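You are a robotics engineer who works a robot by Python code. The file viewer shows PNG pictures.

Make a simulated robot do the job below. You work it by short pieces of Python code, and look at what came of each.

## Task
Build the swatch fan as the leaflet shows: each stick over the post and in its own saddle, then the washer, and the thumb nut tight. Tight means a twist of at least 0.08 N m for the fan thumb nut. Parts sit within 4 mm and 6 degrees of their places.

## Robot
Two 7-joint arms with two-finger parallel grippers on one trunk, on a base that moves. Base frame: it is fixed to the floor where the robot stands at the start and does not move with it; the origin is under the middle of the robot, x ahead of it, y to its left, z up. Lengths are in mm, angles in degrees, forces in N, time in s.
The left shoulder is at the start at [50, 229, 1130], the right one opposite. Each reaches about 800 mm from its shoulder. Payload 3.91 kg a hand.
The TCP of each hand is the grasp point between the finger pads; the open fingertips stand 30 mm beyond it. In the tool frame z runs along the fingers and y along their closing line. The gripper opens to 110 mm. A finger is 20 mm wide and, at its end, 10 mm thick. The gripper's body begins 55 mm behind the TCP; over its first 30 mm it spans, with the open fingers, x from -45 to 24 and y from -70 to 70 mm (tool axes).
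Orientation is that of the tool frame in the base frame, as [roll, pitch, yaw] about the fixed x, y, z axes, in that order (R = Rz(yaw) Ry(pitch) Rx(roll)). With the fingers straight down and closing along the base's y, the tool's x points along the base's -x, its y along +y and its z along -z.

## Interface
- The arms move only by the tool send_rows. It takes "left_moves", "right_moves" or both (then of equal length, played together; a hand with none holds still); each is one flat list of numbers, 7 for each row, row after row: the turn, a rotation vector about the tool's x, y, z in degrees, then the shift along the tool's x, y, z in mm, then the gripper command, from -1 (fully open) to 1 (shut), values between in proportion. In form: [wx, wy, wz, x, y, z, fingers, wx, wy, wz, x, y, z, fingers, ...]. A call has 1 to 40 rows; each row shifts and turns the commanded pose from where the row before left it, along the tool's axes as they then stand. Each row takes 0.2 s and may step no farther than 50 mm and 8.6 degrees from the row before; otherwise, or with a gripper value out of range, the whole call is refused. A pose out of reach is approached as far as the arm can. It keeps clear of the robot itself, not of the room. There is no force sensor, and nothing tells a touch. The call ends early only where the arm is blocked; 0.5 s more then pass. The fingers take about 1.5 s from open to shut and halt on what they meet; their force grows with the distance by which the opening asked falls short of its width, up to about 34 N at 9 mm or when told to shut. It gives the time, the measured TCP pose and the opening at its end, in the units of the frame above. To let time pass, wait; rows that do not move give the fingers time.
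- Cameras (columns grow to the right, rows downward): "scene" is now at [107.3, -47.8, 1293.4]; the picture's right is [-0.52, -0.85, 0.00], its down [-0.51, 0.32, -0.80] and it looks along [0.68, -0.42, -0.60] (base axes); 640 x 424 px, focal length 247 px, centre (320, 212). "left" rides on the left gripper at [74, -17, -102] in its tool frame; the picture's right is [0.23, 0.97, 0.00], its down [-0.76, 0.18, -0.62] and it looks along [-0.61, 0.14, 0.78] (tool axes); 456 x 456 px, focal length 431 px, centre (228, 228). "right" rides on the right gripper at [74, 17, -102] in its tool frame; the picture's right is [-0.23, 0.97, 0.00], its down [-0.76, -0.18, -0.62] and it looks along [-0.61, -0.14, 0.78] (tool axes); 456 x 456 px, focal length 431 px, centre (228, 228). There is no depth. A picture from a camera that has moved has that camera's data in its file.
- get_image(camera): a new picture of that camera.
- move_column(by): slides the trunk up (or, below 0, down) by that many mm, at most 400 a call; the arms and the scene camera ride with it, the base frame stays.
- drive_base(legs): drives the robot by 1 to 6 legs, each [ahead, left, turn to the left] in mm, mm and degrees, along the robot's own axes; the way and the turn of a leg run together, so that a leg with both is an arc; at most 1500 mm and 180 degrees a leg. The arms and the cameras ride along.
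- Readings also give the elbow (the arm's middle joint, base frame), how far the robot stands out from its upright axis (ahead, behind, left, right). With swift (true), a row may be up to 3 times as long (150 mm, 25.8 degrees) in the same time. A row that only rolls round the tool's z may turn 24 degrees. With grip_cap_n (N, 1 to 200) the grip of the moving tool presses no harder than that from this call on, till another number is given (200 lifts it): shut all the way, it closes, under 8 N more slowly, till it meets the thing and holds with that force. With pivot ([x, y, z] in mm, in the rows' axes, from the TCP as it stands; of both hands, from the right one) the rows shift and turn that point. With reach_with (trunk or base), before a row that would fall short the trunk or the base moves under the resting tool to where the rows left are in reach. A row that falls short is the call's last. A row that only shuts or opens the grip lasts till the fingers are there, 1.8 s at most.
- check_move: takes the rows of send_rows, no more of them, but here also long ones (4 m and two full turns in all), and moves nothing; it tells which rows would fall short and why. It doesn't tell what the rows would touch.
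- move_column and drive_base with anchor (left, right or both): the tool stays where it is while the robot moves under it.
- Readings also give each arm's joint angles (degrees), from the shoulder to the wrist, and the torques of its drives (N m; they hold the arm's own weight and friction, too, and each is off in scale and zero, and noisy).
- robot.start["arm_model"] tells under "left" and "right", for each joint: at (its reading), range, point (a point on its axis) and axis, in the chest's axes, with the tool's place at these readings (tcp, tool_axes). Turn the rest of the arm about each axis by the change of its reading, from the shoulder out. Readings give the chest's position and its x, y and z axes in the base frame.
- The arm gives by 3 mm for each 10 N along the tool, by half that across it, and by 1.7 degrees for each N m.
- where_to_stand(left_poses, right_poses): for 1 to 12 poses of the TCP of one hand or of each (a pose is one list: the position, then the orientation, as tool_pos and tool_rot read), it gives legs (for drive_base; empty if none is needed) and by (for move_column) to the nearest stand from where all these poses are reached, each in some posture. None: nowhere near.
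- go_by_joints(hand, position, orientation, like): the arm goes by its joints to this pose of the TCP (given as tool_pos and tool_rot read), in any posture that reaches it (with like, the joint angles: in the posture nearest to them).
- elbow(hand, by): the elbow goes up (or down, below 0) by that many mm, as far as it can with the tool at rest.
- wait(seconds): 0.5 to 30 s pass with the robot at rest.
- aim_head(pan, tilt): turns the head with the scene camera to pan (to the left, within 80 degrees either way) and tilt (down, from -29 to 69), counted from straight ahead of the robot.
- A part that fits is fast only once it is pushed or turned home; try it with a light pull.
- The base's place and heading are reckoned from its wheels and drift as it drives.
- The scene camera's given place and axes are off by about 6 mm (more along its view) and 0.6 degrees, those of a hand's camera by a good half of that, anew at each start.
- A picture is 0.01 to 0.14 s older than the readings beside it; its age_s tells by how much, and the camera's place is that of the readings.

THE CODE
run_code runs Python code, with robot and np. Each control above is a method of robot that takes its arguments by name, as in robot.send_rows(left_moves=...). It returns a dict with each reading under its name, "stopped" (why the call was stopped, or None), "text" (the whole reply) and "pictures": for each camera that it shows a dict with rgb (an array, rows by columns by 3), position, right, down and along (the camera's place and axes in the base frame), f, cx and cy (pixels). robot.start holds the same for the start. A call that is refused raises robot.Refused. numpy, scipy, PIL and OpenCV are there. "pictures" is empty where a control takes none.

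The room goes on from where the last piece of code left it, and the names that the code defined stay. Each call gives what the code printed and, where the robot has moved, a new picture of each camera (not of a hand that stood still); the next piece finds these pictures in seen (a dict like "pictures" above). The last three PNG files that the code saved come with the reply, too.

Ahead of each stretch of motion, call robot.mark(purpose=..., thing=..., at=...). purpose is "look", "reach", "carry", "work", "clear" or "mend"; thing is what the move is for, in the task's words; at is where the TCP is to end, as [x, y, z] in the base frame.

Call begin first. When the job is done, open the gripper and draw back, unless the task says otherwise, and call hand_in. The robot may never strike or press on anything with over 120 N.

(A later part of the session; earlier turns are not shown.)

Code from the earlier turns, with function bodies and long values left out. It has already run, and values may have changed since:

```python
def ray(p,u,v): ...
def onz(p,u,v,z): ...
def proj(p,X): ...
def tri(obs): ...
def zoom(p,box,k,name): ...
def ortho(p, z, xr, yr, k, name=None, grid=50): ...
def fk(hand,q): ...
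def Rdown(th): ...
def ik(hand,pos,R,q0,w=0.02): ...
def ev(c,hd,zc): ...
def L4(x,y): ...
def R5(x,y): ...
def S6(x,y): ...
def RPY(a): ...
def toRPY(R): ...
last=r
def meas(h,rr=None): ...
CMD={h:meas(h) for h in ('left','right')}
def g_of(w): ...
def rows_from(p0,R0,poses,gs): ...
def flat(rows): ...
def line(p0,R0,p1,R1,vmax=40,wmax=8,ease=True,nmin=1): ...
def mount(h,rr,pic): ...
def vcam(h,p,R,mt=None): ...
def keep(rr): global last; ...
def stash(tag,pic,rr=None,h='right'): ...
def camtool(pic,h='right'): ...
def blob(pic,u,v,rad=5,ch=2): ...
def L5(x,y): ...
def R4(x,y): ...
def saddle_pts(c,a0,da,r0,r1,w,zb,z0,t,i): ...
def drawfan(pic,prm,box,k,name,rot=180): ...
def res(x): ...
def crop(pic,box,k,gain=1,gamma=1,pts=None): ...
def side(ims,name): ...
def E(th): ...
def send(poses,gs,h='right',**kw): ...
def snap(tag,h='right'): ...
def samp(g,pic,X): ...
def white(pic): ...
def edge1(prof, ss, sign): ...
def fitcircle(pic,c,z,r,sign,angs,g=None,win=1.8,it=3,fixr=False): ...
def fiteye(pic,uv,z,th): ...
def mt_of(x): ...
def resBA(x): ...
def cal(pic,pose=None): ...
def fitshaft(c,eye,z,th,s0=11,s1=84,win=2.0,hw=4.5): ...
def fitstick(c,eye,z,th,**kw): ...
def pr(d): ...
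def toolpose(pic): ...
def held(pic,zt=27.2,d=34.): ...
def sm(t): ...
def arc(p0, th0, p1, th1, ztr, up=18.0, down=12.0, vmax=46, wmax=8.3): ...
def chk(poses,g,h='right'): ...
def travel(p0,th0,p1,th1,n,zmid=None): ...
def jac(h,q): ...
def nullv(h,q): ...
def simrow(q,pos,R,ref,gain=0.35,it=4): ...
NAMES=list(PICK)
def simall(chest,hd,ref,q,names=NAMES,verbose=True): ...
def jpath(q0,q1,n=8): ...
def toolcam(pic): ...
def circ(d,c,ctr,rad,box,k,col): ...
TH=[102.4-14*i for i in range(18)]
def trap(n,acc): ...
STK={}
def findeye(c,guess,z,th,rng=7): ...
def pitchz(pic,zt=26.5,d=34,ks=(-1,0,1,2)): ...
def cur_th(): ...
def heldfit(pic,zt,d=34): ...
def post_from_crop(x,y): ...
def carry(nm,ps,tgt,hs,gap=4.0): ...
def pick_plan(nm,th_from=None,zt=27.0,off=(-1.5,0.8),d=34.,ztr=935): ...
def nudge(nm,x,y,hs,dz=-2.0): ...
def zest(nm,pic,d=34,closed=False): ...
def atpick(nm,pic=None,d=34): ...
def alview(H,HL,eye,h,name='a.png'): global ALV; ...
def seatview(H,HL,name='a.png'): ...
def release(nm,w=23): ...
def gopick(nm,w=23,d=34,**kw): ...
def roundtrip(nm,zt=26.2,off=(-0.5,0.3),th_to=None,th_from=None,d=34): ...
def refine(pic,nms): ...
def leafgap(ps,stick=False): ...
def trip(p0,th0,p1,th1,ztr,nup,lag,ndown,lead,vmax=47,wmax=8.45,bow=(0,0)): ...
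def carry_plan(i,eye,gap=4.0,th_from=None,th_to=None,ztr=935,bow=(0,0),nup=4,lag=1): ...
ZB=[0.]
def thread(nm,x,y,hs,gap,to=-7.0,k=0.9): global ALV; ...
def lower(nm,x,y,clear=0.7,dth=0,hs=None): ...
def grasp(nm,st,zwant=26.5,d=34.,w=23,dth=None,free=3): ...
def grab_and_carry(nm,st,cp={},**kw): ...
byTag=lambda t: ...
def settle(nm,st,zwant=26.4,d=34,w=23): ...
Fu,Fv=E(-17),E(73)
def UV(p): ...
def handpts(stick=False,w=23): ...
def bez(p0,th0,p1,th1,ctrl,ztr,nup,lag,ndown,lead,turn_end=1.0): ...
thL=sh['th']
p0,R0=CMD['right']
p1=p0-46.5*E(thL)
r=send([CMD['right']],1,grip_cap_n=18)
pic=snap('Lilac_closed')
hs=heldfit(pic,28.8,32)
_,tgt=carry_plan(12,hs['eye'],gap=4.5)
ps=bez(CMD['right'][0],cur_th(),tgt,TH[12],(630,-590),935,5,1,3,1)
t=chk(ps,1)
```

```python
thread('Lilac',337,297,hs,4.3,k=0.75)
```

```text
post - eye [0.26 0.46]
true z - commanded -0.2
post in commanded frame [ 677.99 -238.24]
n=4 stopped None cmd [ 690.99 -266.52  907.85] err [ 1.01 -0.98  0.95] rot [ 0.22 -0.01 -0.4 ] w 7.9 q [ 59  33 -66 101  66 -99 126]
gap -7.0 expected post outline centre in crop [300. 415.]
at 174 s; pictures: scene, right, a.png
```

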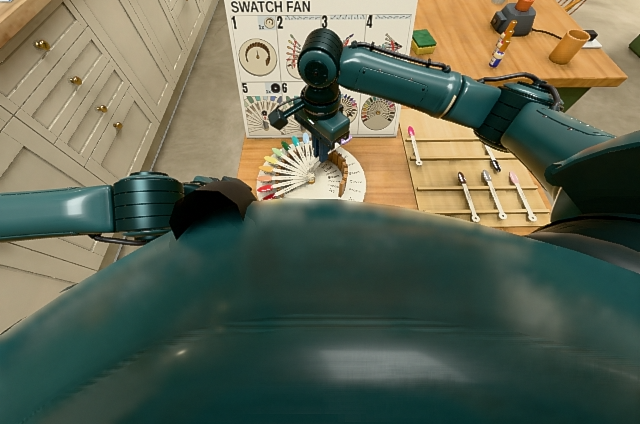

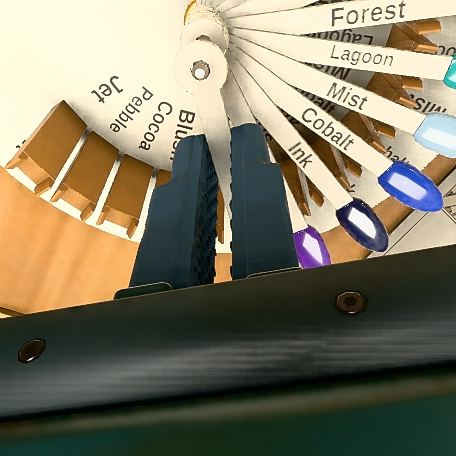

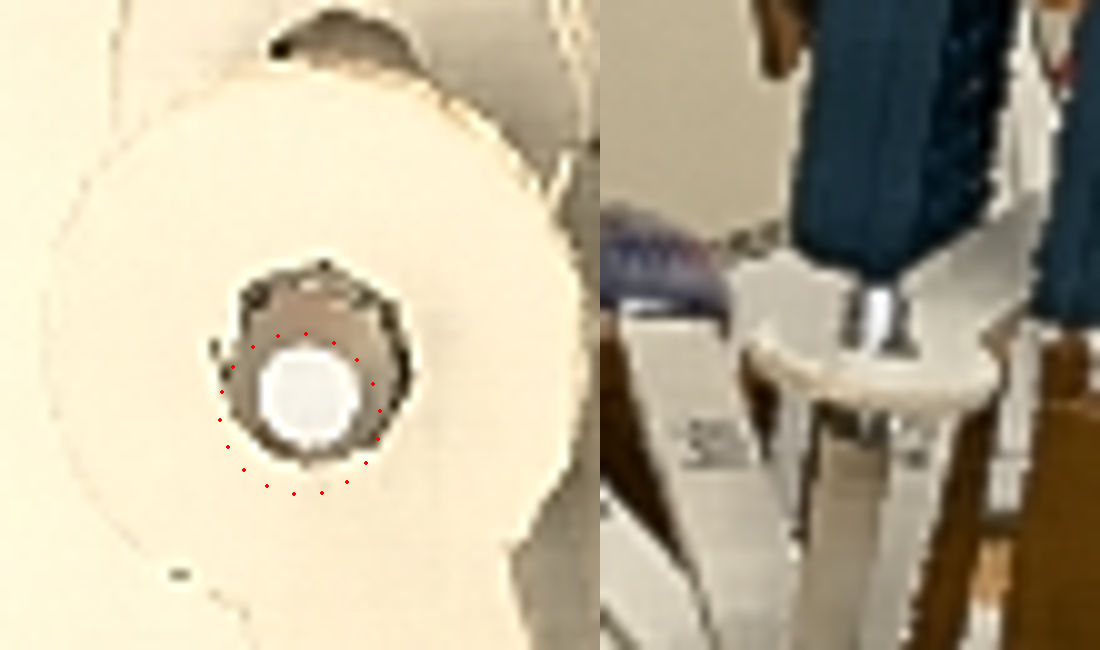

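```python
ZB[0]=0.5
H,HL=lower('Lilac',309,391,clear=1.5)
release('Lilac')
pp=byTag('Poppy_down');cP=cal(pp,pp['cmd']);print(STK['Fuchsia'],fitshaft(cP,STK['Fuchsia'][0],817.3,-17,s0=12,s1=84,win=3),STK['Poppy'])
STK['Fuchsia']=(STK['Fuchsia'][0]+[-0.8,0.3,0],-17)
ps,tgt=pick_plan('Fuchsia',zt=26.3,off=(0,0),d=36);print(leafgap(ps))
if roundtrip('Fuchsia',off=(0,0),d=36): pic,st=gopick('Fuchsia',zt=26.3,off=(0,0),d=36)
```

```text
post - eye [-0.65  0.46]
n=2 stopped None cmd [ 691.11 -265.9   886.25] err [ 1.49 -0.4  -0.65] rot [ 0.09  0.04 -0.4 ] w 7.9 q [ 57  32 -68  99  63 -97 126]
n=1 stopped None cmd [ 691.11 -265.9   886.25] err [0.99 1.5  0.15] rot [ 0.09  0.04 -0.4 ] w 22.9 q [ 57  32 -68  99  63 -97 126]
(array([ 649.32, -516.1 ,  817.3 ]), -17) {'th': np.float64(-16.971801315122494), 'off': np.float64(-0.21235187873673894), 'w': np.float64(9.231921603014621), 'n': 84, 'mad': np.float64(0.06251671042883888)} (array([ 630.14, -578.36,  817.3 ]), -17)
[114 123 126 120 114 109 105  97  82  70  61  59]
12 12 every row is in reach
n=12 stopped None cmd [ 682.95 -526.33  843.6 ] err [-1.05 -1.37 -1.5 ] rot [ 0.03  0.1  -0.3 ] w 22.9 q [ 49  65 -65  93  73 -78  43]
z read 25.0 pitch nan ring 25.8
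{'eye': [-36.98, 1.55, -25.12], 'hole': [-36.87, 1.49], 'rh': 2.91, 'ro': 8.32, 'dho': [0.22, -0.12], 'th': 0.2, 'off': -0.02, 'w': 8.8, 'n': 55, 'mad': 0.05}
at 178 s; pictures: scene, right, a.png
```

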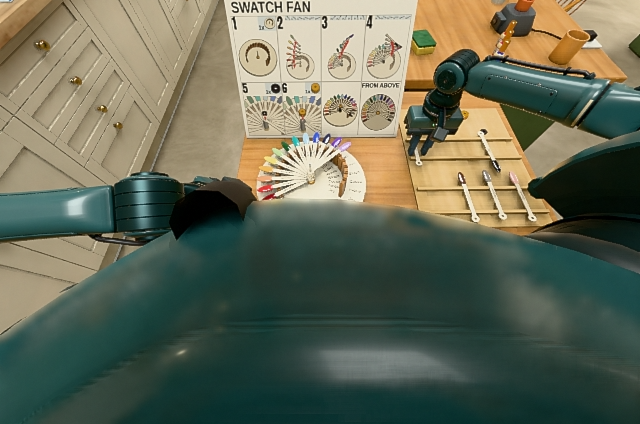

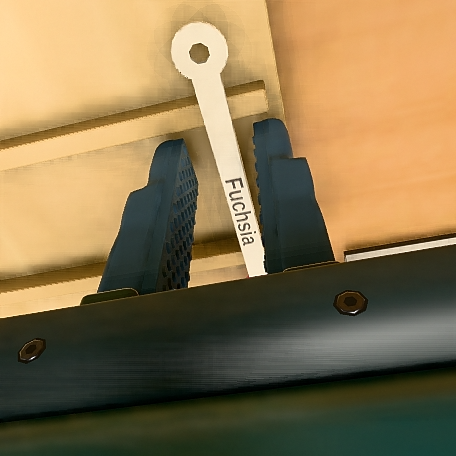

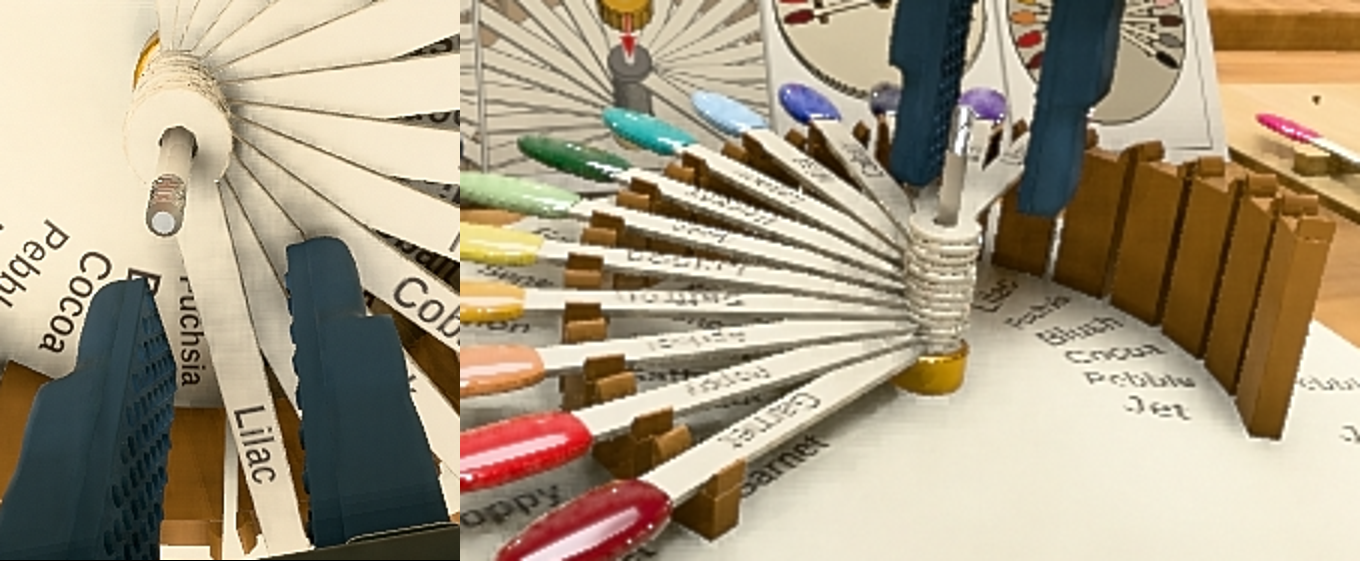

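```python
hs=grab_and_carry('Fuchsia',st,d=36,cp=dict(bow=(-25,0)))
```

```text
n=2 stopped None cmd [ 683.4  -524.85  844.98] err [ 0.7  -1.35  0.02] rot [ 0.03  0.1  -0.3 ] w 8.0 q [ 49  65 -64  93  73 -79  44]
z read 27.9 pitch nan ring 27.6
{'eye': [-36.7, 0.16, -27.49], 'hole': [-36.57, 0.11], 'rh': 2.92, 'ro': 8.35, 'dho': [0.26, -0.09], 'th': -0.32, 'off': 0.03, 'w': 8.76, 'n': 19, 'mad': 0.05}
grip ok True
leaflet [ 38  33  37  52  69  85  98 110 121 126 124 122]
at 179 s; pictures: scene, right
```

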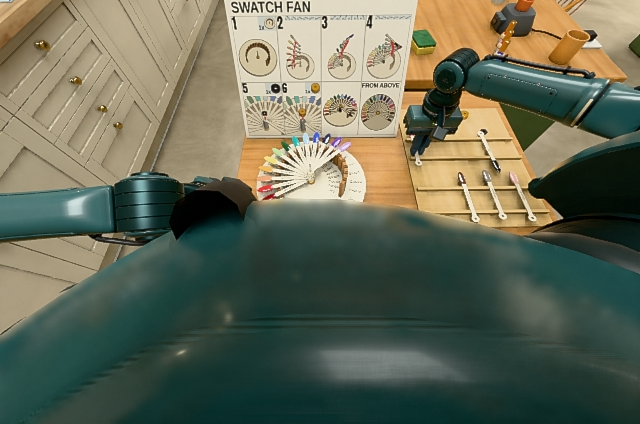

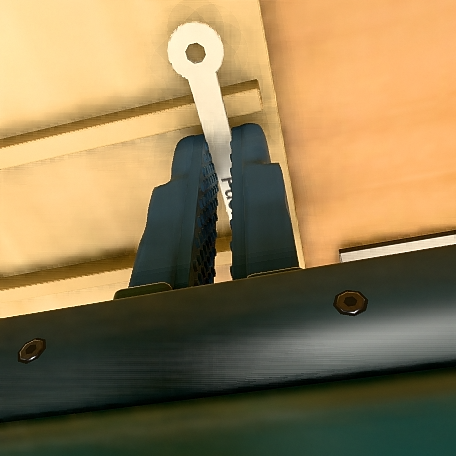

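```python
ps,tgt=carry_plan(13,hs['eye'],gap=4.3,bow=(-25,0))
H,HL=carry('Fuchsia',ps,tgt,hs,4.3)
```

```text
n=12 stopped None cmd [ 684.07 -274.32  917.64] err [ 1.13 -1.78  0.46] rot [-0.06 -0.21 -0.1 ] w 8.0 q [  59   35  -66  104   67 -101  141]
gap 4.8 expected post outline centre in crop [321. 290.]
at 182 s; pictures: scene, right, a.png
```

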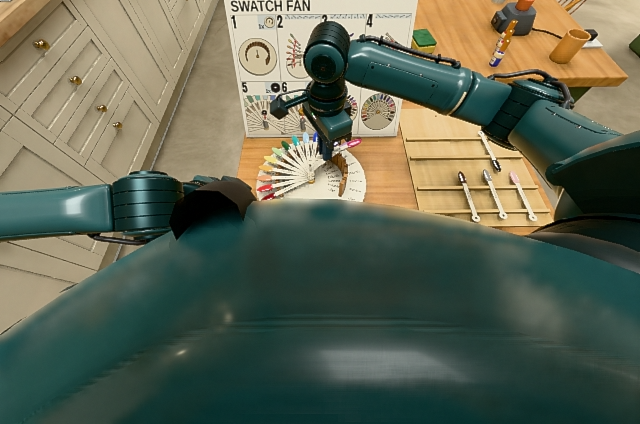

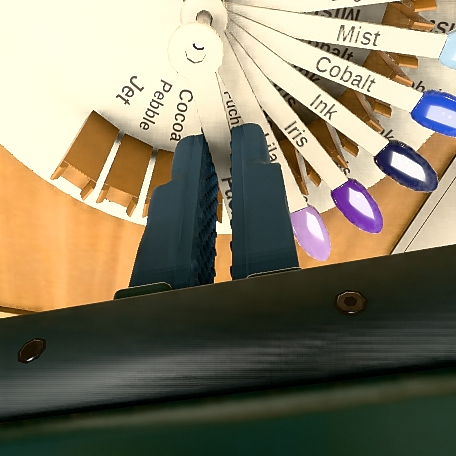

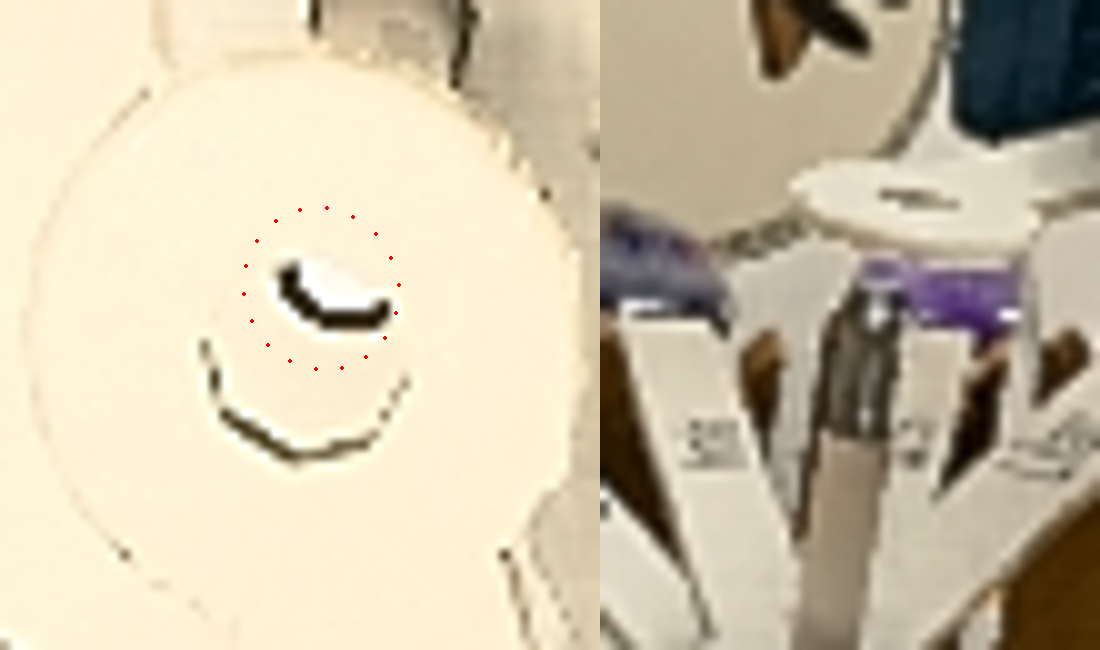

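```python
thread('Fuchsia',351,255,hs,3.8,k=0.8)
```

```text
post - eye [-1.04  1.31]
true z - commanded -0.5
post in commanded frame [ 678.48 -237.2 ]
n=5 stopped None cmd [ 684.95 -273.32  906.84] err [ 2.35 -0.48  0.26] rot [-0.06 -0.21 -0.1 ] w 8.0 q [  58   34  -66  103   65 -100  141]
gap -7.0 expected post outline centre in crop [296. 410.]
at 184 s; pictures: scene, right, a.png
```

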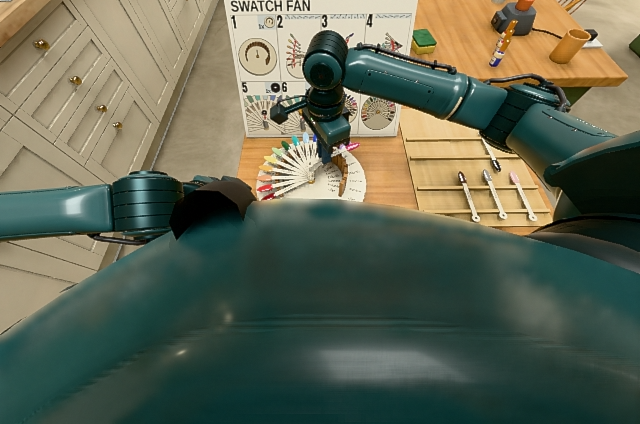

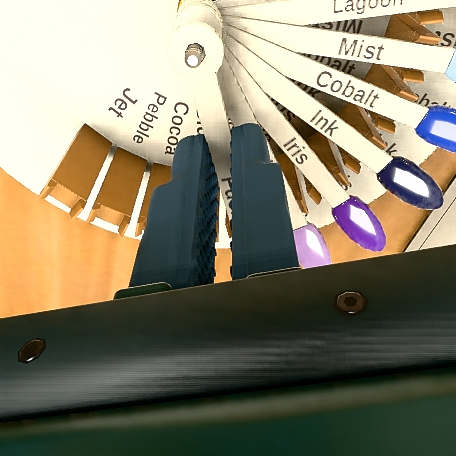

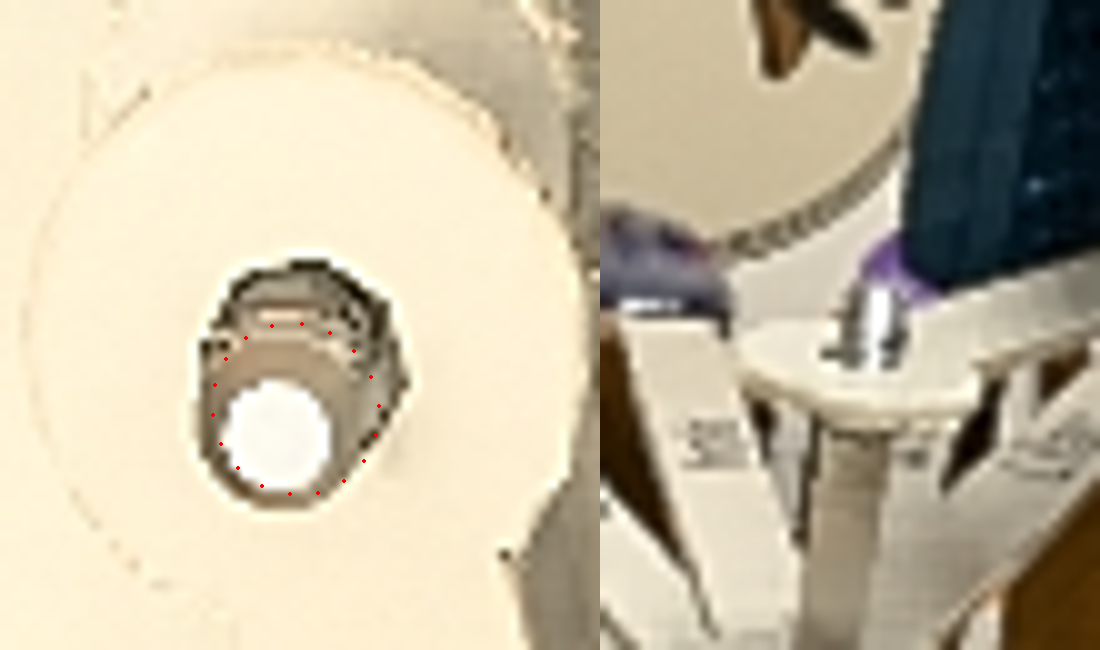

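```python
H,HL=lower('Fuchsia',279,424,clear=0.9)
release('Fuchsia')
if roundtrip('Blush',off=(0,0),d=36): pic,st=gopick('Blush',zt=27.0,off=(0,0),d=36)
```

```text
post - eye [ 0.24 -0.57]
n=2 stopped None cmd [ 684.54 -273.59  888.85] err [ 1.46 -0.21 -0.35] rot [-0.08 -0.12 -0.1 ] w 8.0 q [ 57  34 -67 102  64 -98 140]
n=1 stopped None cmd [ 684.54 -273.59  888.85] err [ 2.76 -1.51 -0.75] rot [-0.08 -0.12 -0.1 ] w 22.8 q [ 57  34 -67 102  64 -98 140]
17 15 every row is in reach
n=17 stopped None cmd [ 463.57 -694.27  844.3 ] err [-0.47 -0.43 -3.4 ] rot [ 0.  -0.  -0.3] w 22.8 q [ 41 106 -86 106  92 -45  16]
z read 23.8 pitch nan ring 25.2
{'eye': [-36.3, -0.18, -24.24], 'hole': [-36.22, -0.23], 'rh': 2.91, 'ro': 8.3, 'dho': [0.16, -0.11], 'th': -0.03, 'off': 0.05, 'w': 8.77, 'n': 57, 'mad': 0.07}
at 189 s; pictures: scene, right, a.png
```

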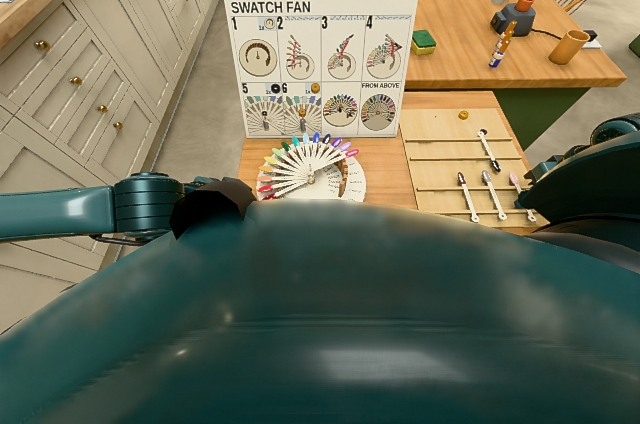

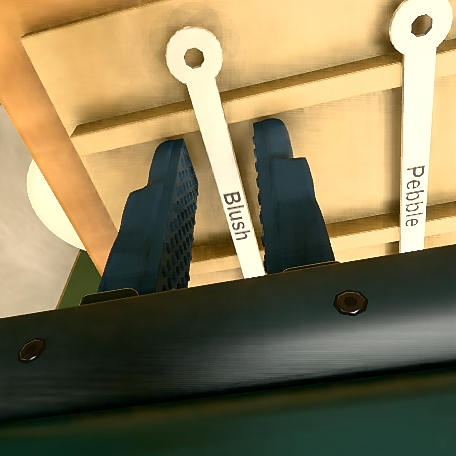

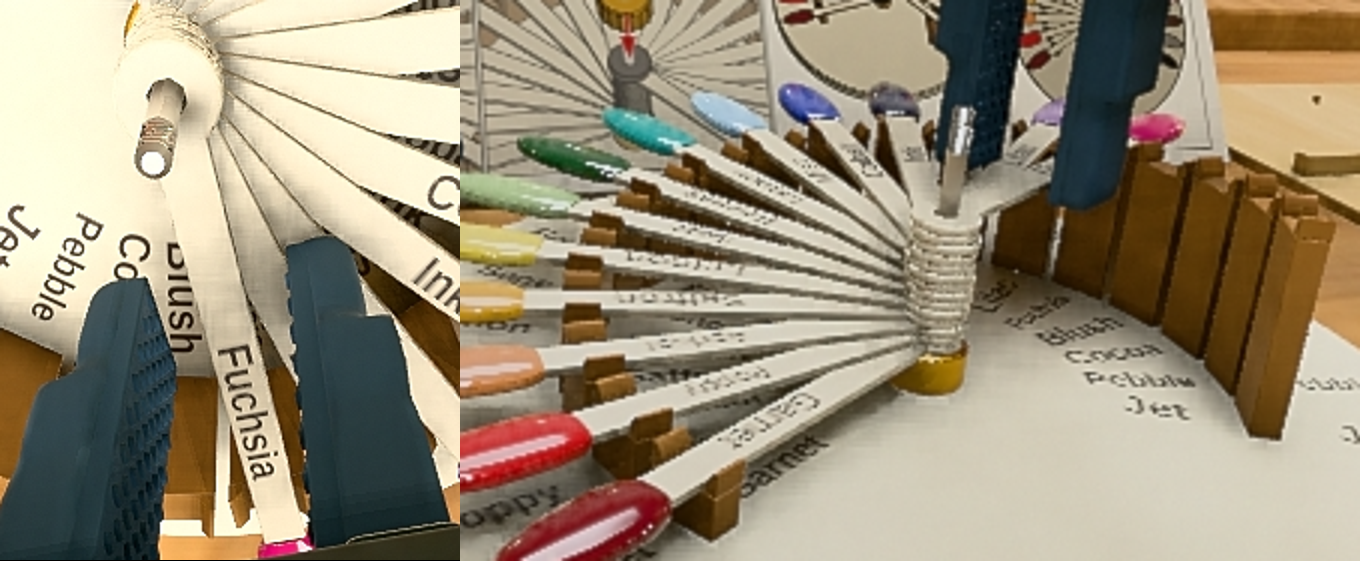

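```python
POST=np.array([677.7,-238.0,884.6])
hs=grab_and_carry('Blush',st,d=36,zwant=25.9)
```

```text
n=2 stopped None cmd [ 463.52 -694.44  845.96] err [ 0.18  0.04 -2.16] rot [ 0.  -0.  -0.3] w 8.1 q [ 41 107 -86 106  93 -45  15]
z read 26.6 pitch nan ring 28.3
{'eye': [-35.82, 0.03, -27.23], 'hole': [-35.69, -0.03], 'rh': 2.93, 'ro': 8.29, 'dho': [0.26, -0.13], 'th': -0.05, 'off': 0.04, 'w': 8.79, 'n': 16, 'mad': 0.07}
grip ok True
n=15 stopped None cmd [ 675.42 -273.75  917.38] err [ 0.98 -1.95  0.72] rot [ 0.4  -0.02  0.1 ] w 8.0 q [  58   35  -64  106   66 -102  156]
gap 5.0 expected post outline centre in crop [325. 289.]
at 193 s; pictures: scene, right, a.png
```

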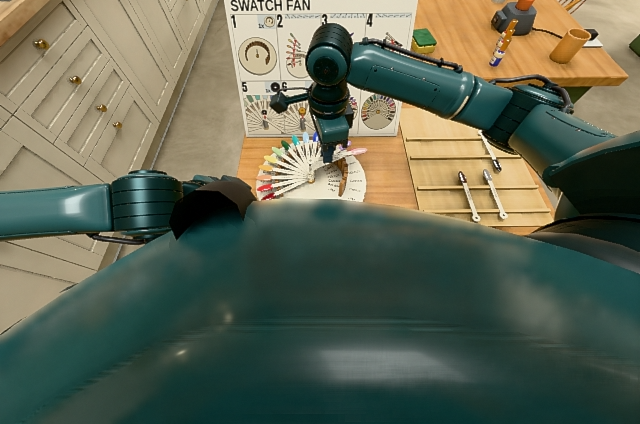

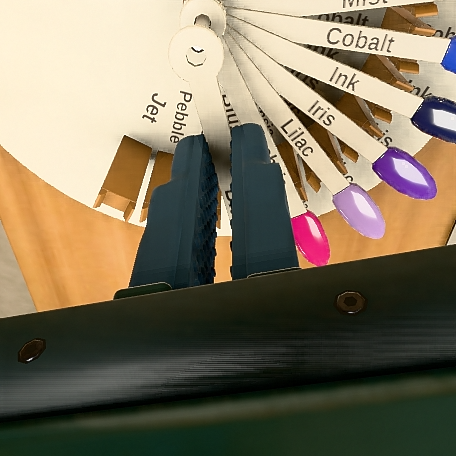

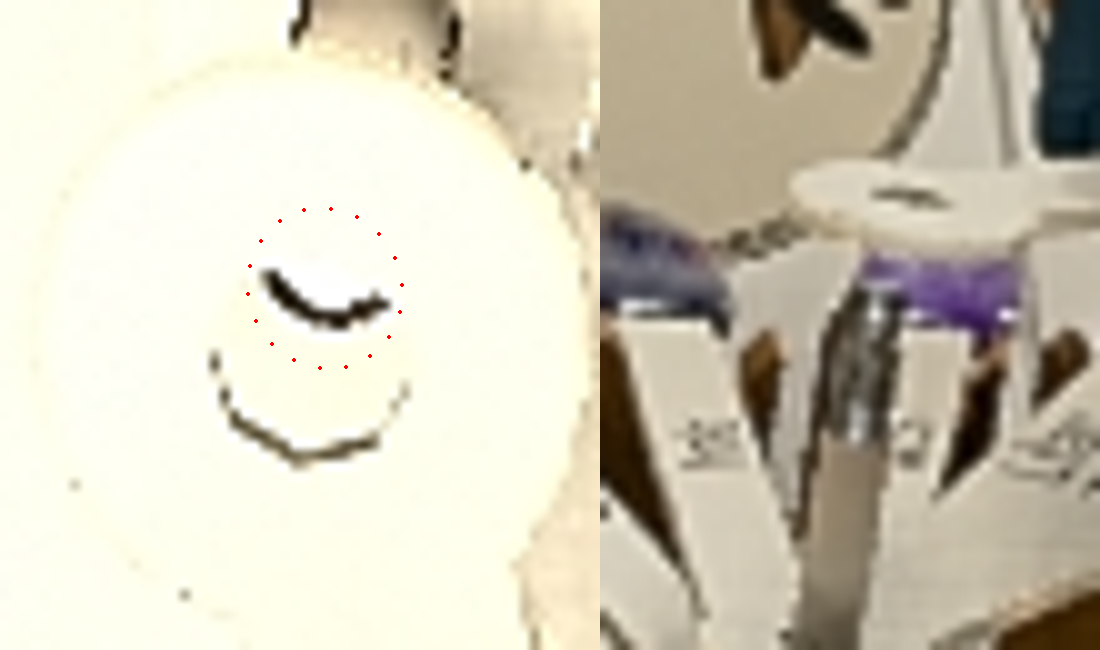

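```python
thread('Blush',336,256,hs,3.9,k=0.72)
```

```text
post - eye [-1.18  0.76]
true z - commanded -0.4
post in commanded frame [ 678.3  -237.18]
n=4 stopped None cmd [ 676.02 -272.94  906.48] err [ 0.58 -0.76  0.42] rot [ 0.29 -0.12 -0.5 ] w 8.0 q [  57   35  -65  105   65 -101  156]
gap -7.0 expected post outline centre in crop [299. 414.]
at 194 s; pictures: scene, right, a.png
```

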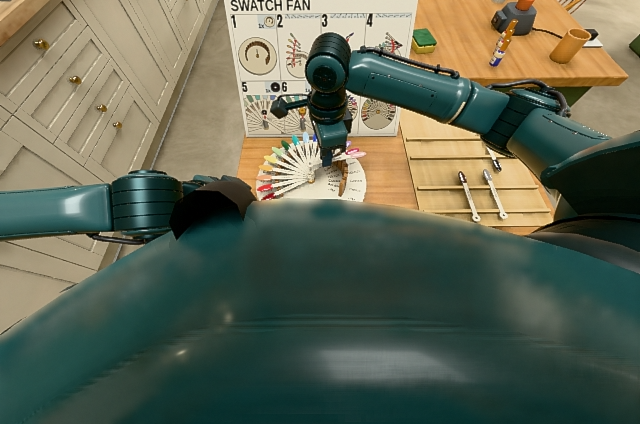

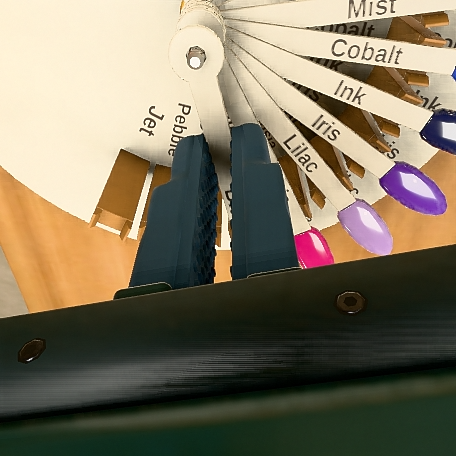

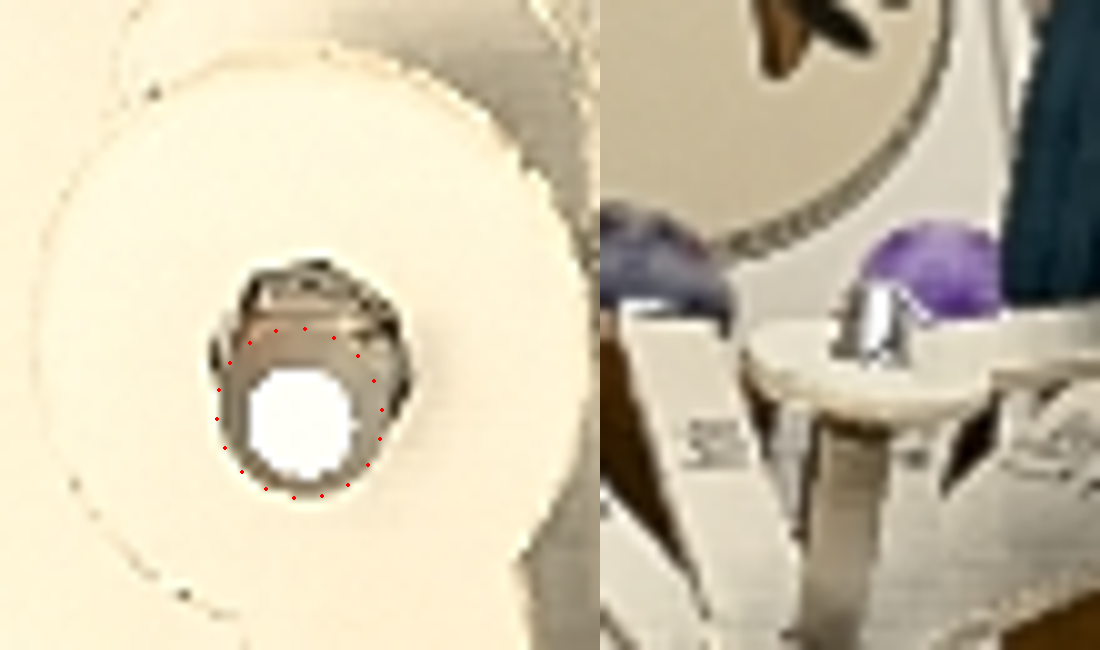

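```python
H,HL=lower('Blush',301,413,clear=0.8)
release('Blush')
print(last['text'].split('right_elbow')[1][:200])
for nm in ('Cocoa','Pebble'):
    i=NAMES.index(nm)
    for th_to in (TH[i],TH[i]+360): print(nm,th_to);roundtrip(nm,off=(0,0),d=36,th_to=th_to)
```

```text
post - eye [-0.05  0.07]
n=2 stopped None cmd [ 676.07 -272.9   891.18] err [ 1.33  0.1  -0.28] rot [ 0.1  -0.01 -0.4 ] w 8.0 q [ 55  34 -66 104  63 -99 155]
n=1 stopped None cmd [ 676.07 -272.9   891.18] err [ 1.23  0.5  -0.38] rot [ 0.1  -0.01 -0.4 ] w 22.8 q [ 55  34 -66 104  63 -99 155]
: [519.3, -521.7, 1044.0]
right joints allow a turn about the tool's z of: [30.0, -330.0]
trunk travel left (down, up): [-409.0, 94.0]
robot x, y, heading: [245.2, -138.5, 0.1]
stands out: [490.0, 295
Cocoa -107.6
16 15 every row is in reach
Cocoa 252.4
16 37 right hand would fall short: row 27, 28 (row 27: joint 7 at its end (1 is at the shoulder); short by 19.0 mm and 9.0 degrees; another posture of the arm reaches the last pose; with reach_with the robot looks for a place from which the rows are in reach)
Pebble -121.6
16 17 right hand would fall short: row 30, 31 (row 30: joint 6, 7 at its end (1 is at the shoulder); short by 4.0 mm and 1.0 degrees; another posture of the arm reaches the last pose; with reach_with the robot looks for a place from which the rows are in reach)
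Pebble 238.4
16 35 every row is in reach
at 196 s; pictures: scene, right, a.png
```

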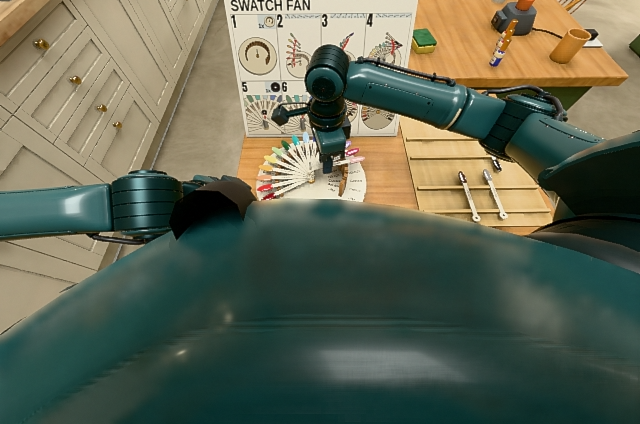

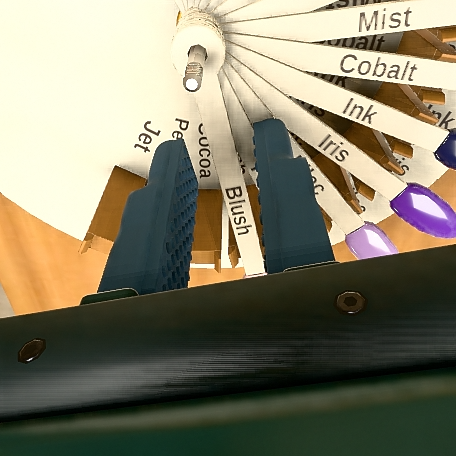

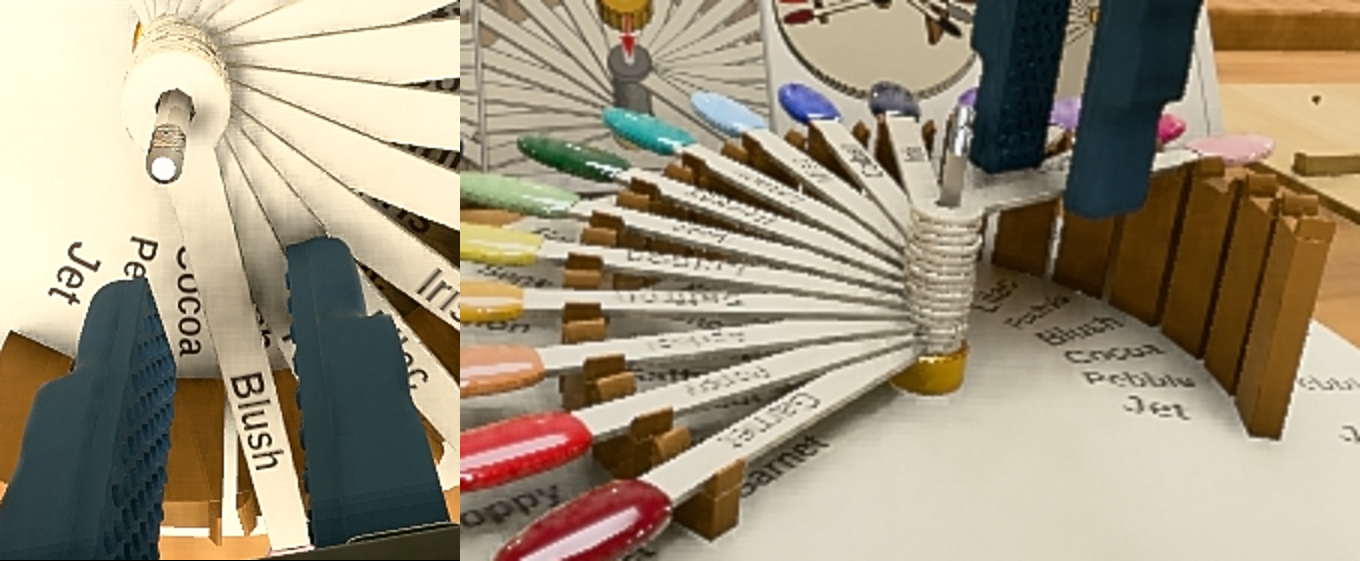

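```python
pic,st=gopick('Cocoa',zt=26.8,off=(0,0.5),d=36)
```

```text
n=16 stopped None cmd [ 500.34 -571.77  844.1 ] err [-0.84  1.67 -1.3 ] rot [ 0.07 -0.13 -0.13] w 22.8 q [ 38  98 -77 122  73 -54  48]
z read 25.6 pitch nan ring 25.3
{'eye': [-34.11, -0.23, -25.23], 'hole': [-33.96, -0.29], 'rh': 2.94, 'ro': 8.35, 'dho': [0.31, -0.12], 'th': 0.13, 'off': -0.01, 'w': 8.73, 'n': 48, 'mad': 0.05}
at 199 s; pictures: scene, right
```

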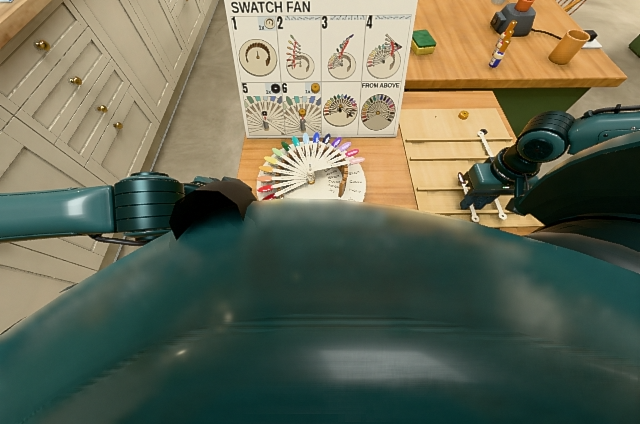

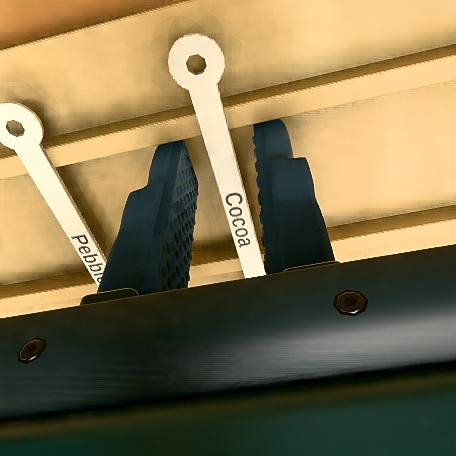

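```python
POST=np.array([678.0,-237.6,884.6])
hs=grab_and_carry('Cocoa',st,d=35,cp=dict(ztr=928))
```

```text
n=1 stopped None cmd [ 500.34 -571.77  844.1 ] err [-0.44  0.57 -1.7 ] rot [ 0.07 -0.13 -0.13] w 8.2 q [ 38  98 -77 122  73 -54  48]
z read 25.3 pitch nan ring 25.6
{'eye': [-33.99, 0.12, -25.2], 'hole': [-33.88, 0.06], 'rh': 2.92, 'ro': 8.34, 'dho': [0.23, -0.13], 'th': -0.01, 'off': -0.02, 'w': 8.82, 'n': 12, 'mad': 0.04}
grip ok True
n=15 stopped None cmd [ 667.61 -269.97  915.35] err [ 0.89 -1.13 -0.55] rot [ 0.19 -0.06 -0.1 ] w 8.2 q [  56   34  -63  107   64 -103  171]
gap 3.7 expected post outline centre in crop [318. 301.]
at 204 s; pictures: scene, right, a.png
```

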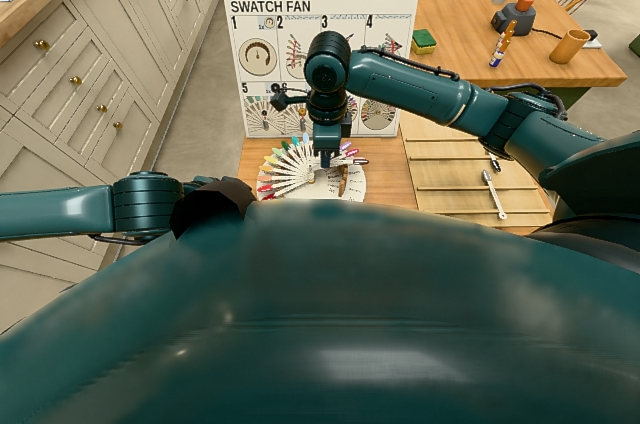

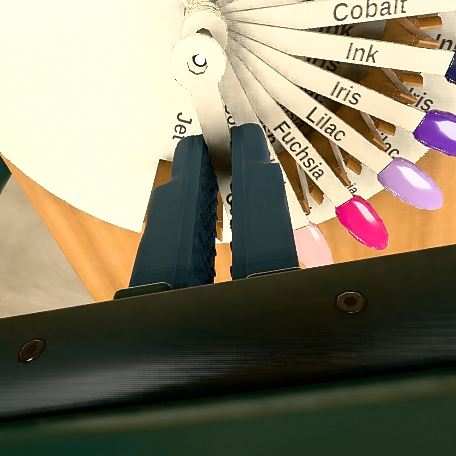

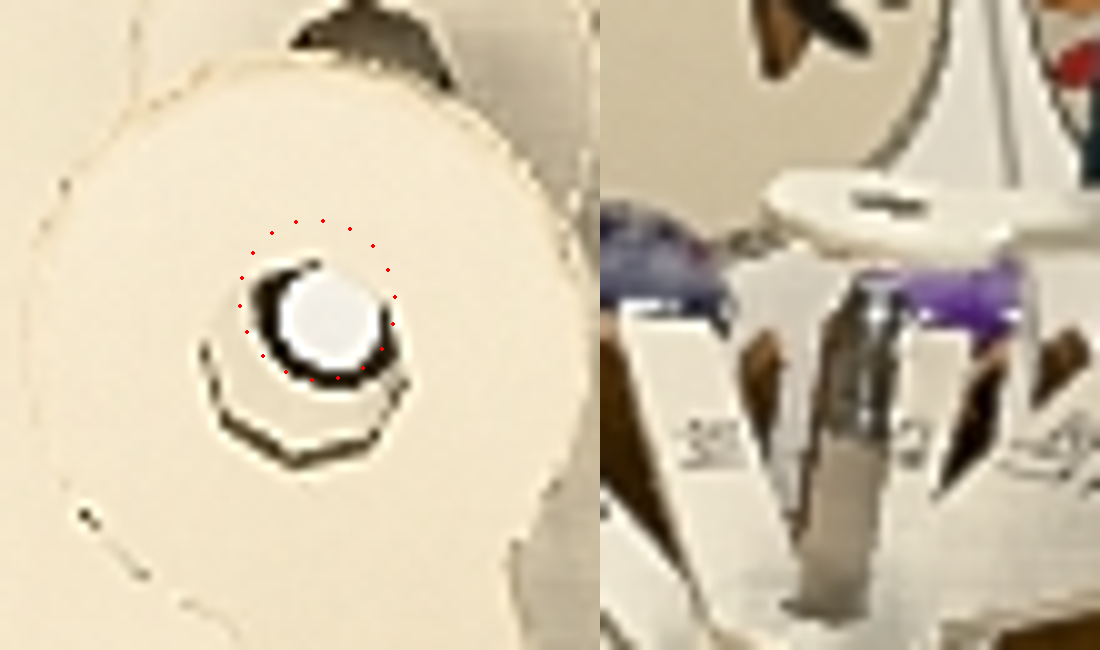

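```python
thread('Cocoa',331,312,hs,3.5,k=0.7)
```

```text
post - eye [0.32 0.36]
true z - commanded -0.8
post in commanded frame [ 678.17 -237.89]
n=4 stopped None cmd [ 667.78 -270.25  904.85] err [ 0.72  0.75 -0.05] rot [-0.1   0.03  0.  ] w 8.2 q [  55   34  -64  107   63 -102  170]
gap -7.0 expected post outline centre in crop [295. 420.]
at 205 s; pictures: scene, right, a.png
```

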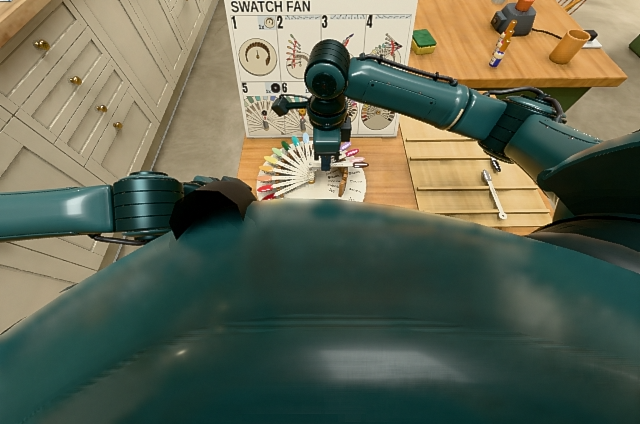

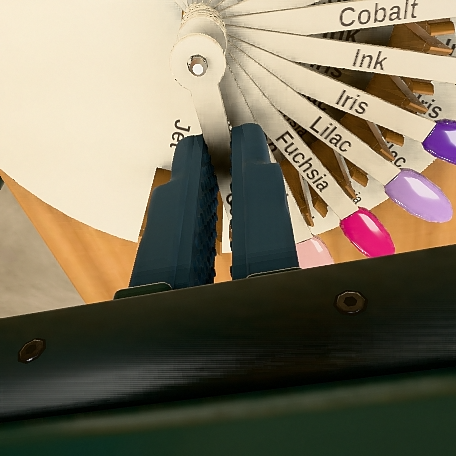

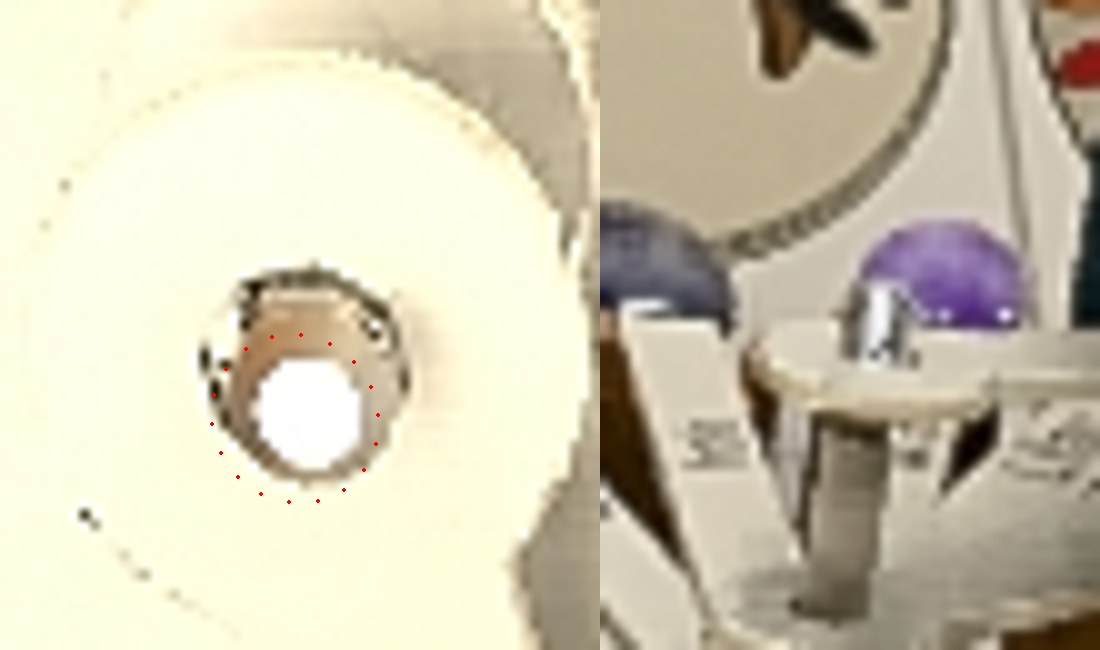

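```python
ZB[0]=-0.3
H,HL=lower('Cocoa',311,406,clear=0.5)
release('Cocoa')
refine(byTag('Cocoa_down'),['Pebble'])
ps,tgt=pick_plan('Pebble',zt=27.3,off=(0.5,0),d=36,ztr=930);print(len(ps),chk(ps,g_of(23)))
for zt_ in (928,921):
    hov=POST+35*E(TH[16]);hov[2]=916.5
    ps2=trip(tgt,-17,hov,TH[16],zt_,4,1,3,1)
    print(zt_,chk(ps+ps2+[(hov+[2,2,0],Rdown(TH[16])),(hov+[-2,-2,0],Rdown(TH[16])),(hov-[0,0,20],Rdown(TH[16]))],1))
```

```text
post - eye [-0.29  0.56]
n=2 stopped None cmd [ 668.28 -270.17  893.31] err [-0.08 -0.93  0.49] rot [ 0.07 -0.13 -0.  ] w 8.2 q [  54   34  -65  106   63 -100  170]
n=1 stopped None cmd [ 668.28 -270.17  893.31] err [-0.08 -1.03  0.49] rot [ 0.19 -0.06 -0.1 ] w 23.0 q [  54   34  -65  106   63 -100  170]
Pebble moved estimate by [ 1.88 -2.65  0.  ] -17.0 0.77
17 every row is in reach
928 right hand would fall short: row 32, 33 (row 32: joint 6, 7 at its end (1 is at the shoulder); short by 20.0 mm and 5.0 degrees; another posture of the arm reaches the last pose; with reach_with the robot looks for a place from which the rows are in reach)
921 right hand would fall short: row 32, 33 (row 32: joint 6, 7 at its end (1 is at the shoulder); short by 16.0 mm and 4.0 degrees; another posture of the arm reaches the last pose; with reach_with the robot looks for a place from which the rows are in reach)
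at 207 s; pictures: scene, right, a.png
```

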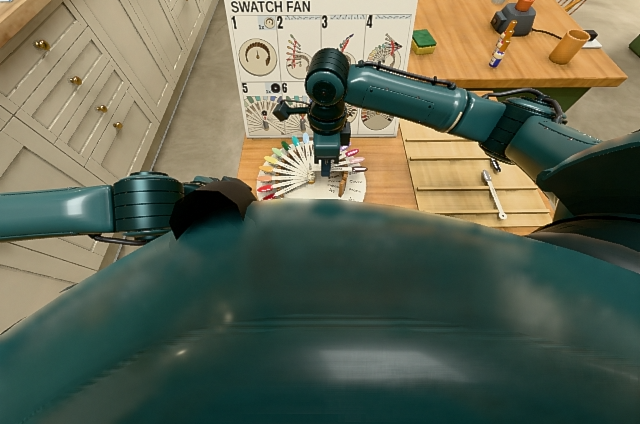

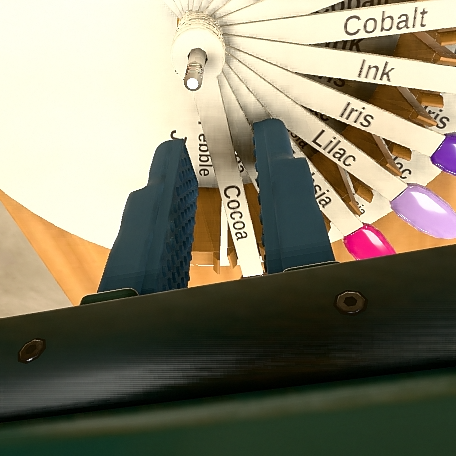

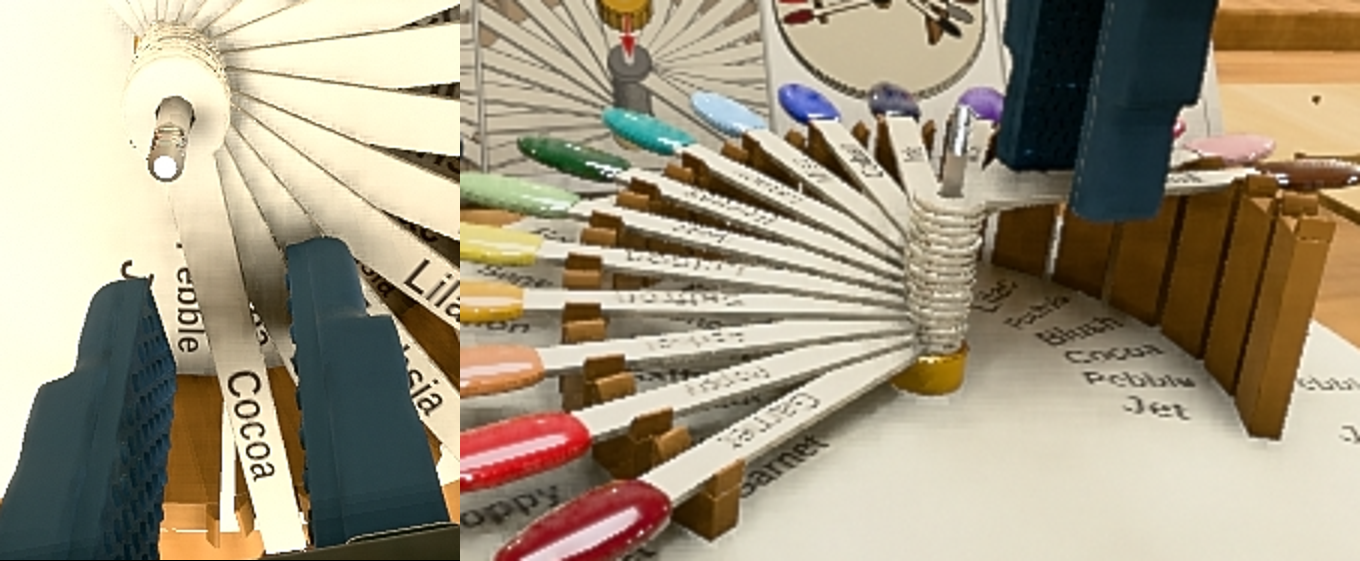

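```python
STK['Pebble']=(STK['Pebble'][0]+[-0.9,1.3,0],-17)
pic,st=gopick('Pebble',zt=27.5,off=(0,0),d=36,ztr=930)
hov=POST+35*E(TH[16]);hov[2]=916.5
ps2=trip(CMD['right'][0],cur_th(),hov,TH[16]+360,932,4,1,3,1);print(len(ps2),leafgap(ps2,True).min())
print(chk(ps2+[(hov+[2,2,0],Rdown(TH[16]+2)),(hov+[-2,-2,0],Rdown(TH[16]+2)),(hov-[0,0,22],Rdown(TH[16]+1))],1))
```

```text
n=17 stopped None cmd [ 488.95 -634.76  844.8 ] err [-1.65  0.16  1.8 ] rot [ 0.12  0.07 -0.2 ] w 23.0 q [ 36 104 -77 114  84 -49  32]
z read 29.5 pitch nan ring 27.7
{'eye': [-35.0, 1.07, -28.31], 'hole': [-34.93, 1.01], 'rh': 2.94, 'ro': 8.4, 'dho': [0.15, -0.11], 'th': 0.16, 'off': -0.04, 'w': 8.81, 'n': 51, 'mad': 0.05}
35 153
every row is in reach
at 210 s; pictures: scene, right
```

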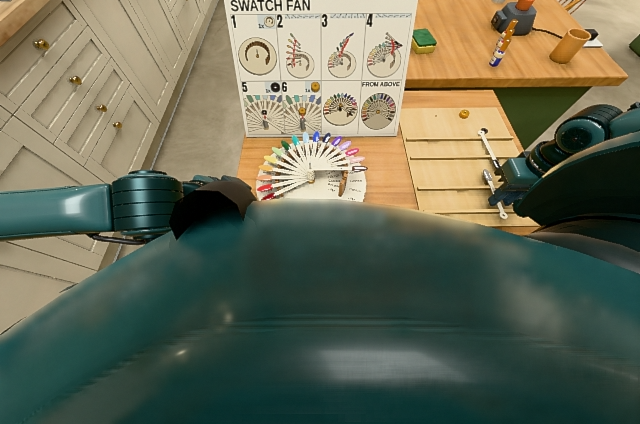

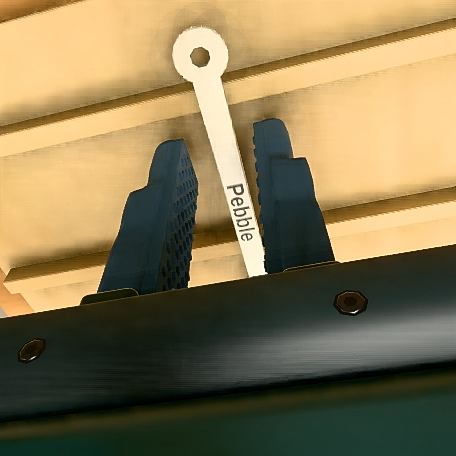

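```python
hs=grab_and_carry('Pebble',st,d=35,zwant=26.8,cp=dict(th_to=TH[16]+360,ztr=932))
```

```text
n=2 stopped None cmd [ 489.27 -633.74  843.29] err [-1.97 -1.06 -0.39] rot [ 0.12  0.07 -0.2 ] w 7.9 q [ 35 104 -77 114  84 -48  32]
z read 25.8 pitch nan ring 27.0
{'eye': [-35.11, -0.11, -26.14], 'hole': [-34.98, -0.16], 'rh': 2.93, 'ro': 8.3, 'dho': [0.25, -0.1], 'th': 0.49, 'off': -0.07, 'w': 8.85, 'n': 13, 'mad': 0.03}
grip ok True
n=35 stopped None cmd [ 659.7  -267.56  916.29] err [-0.8  -1.44  0.51] rot [ 0.   0.  -0.3] w 7.8 q [  63   37  -73  109   70  -97 -170]
gap 4.8 expected post outline centre in crop [324. 286.]
at 219 s; pictures: scene, right, a.png
```

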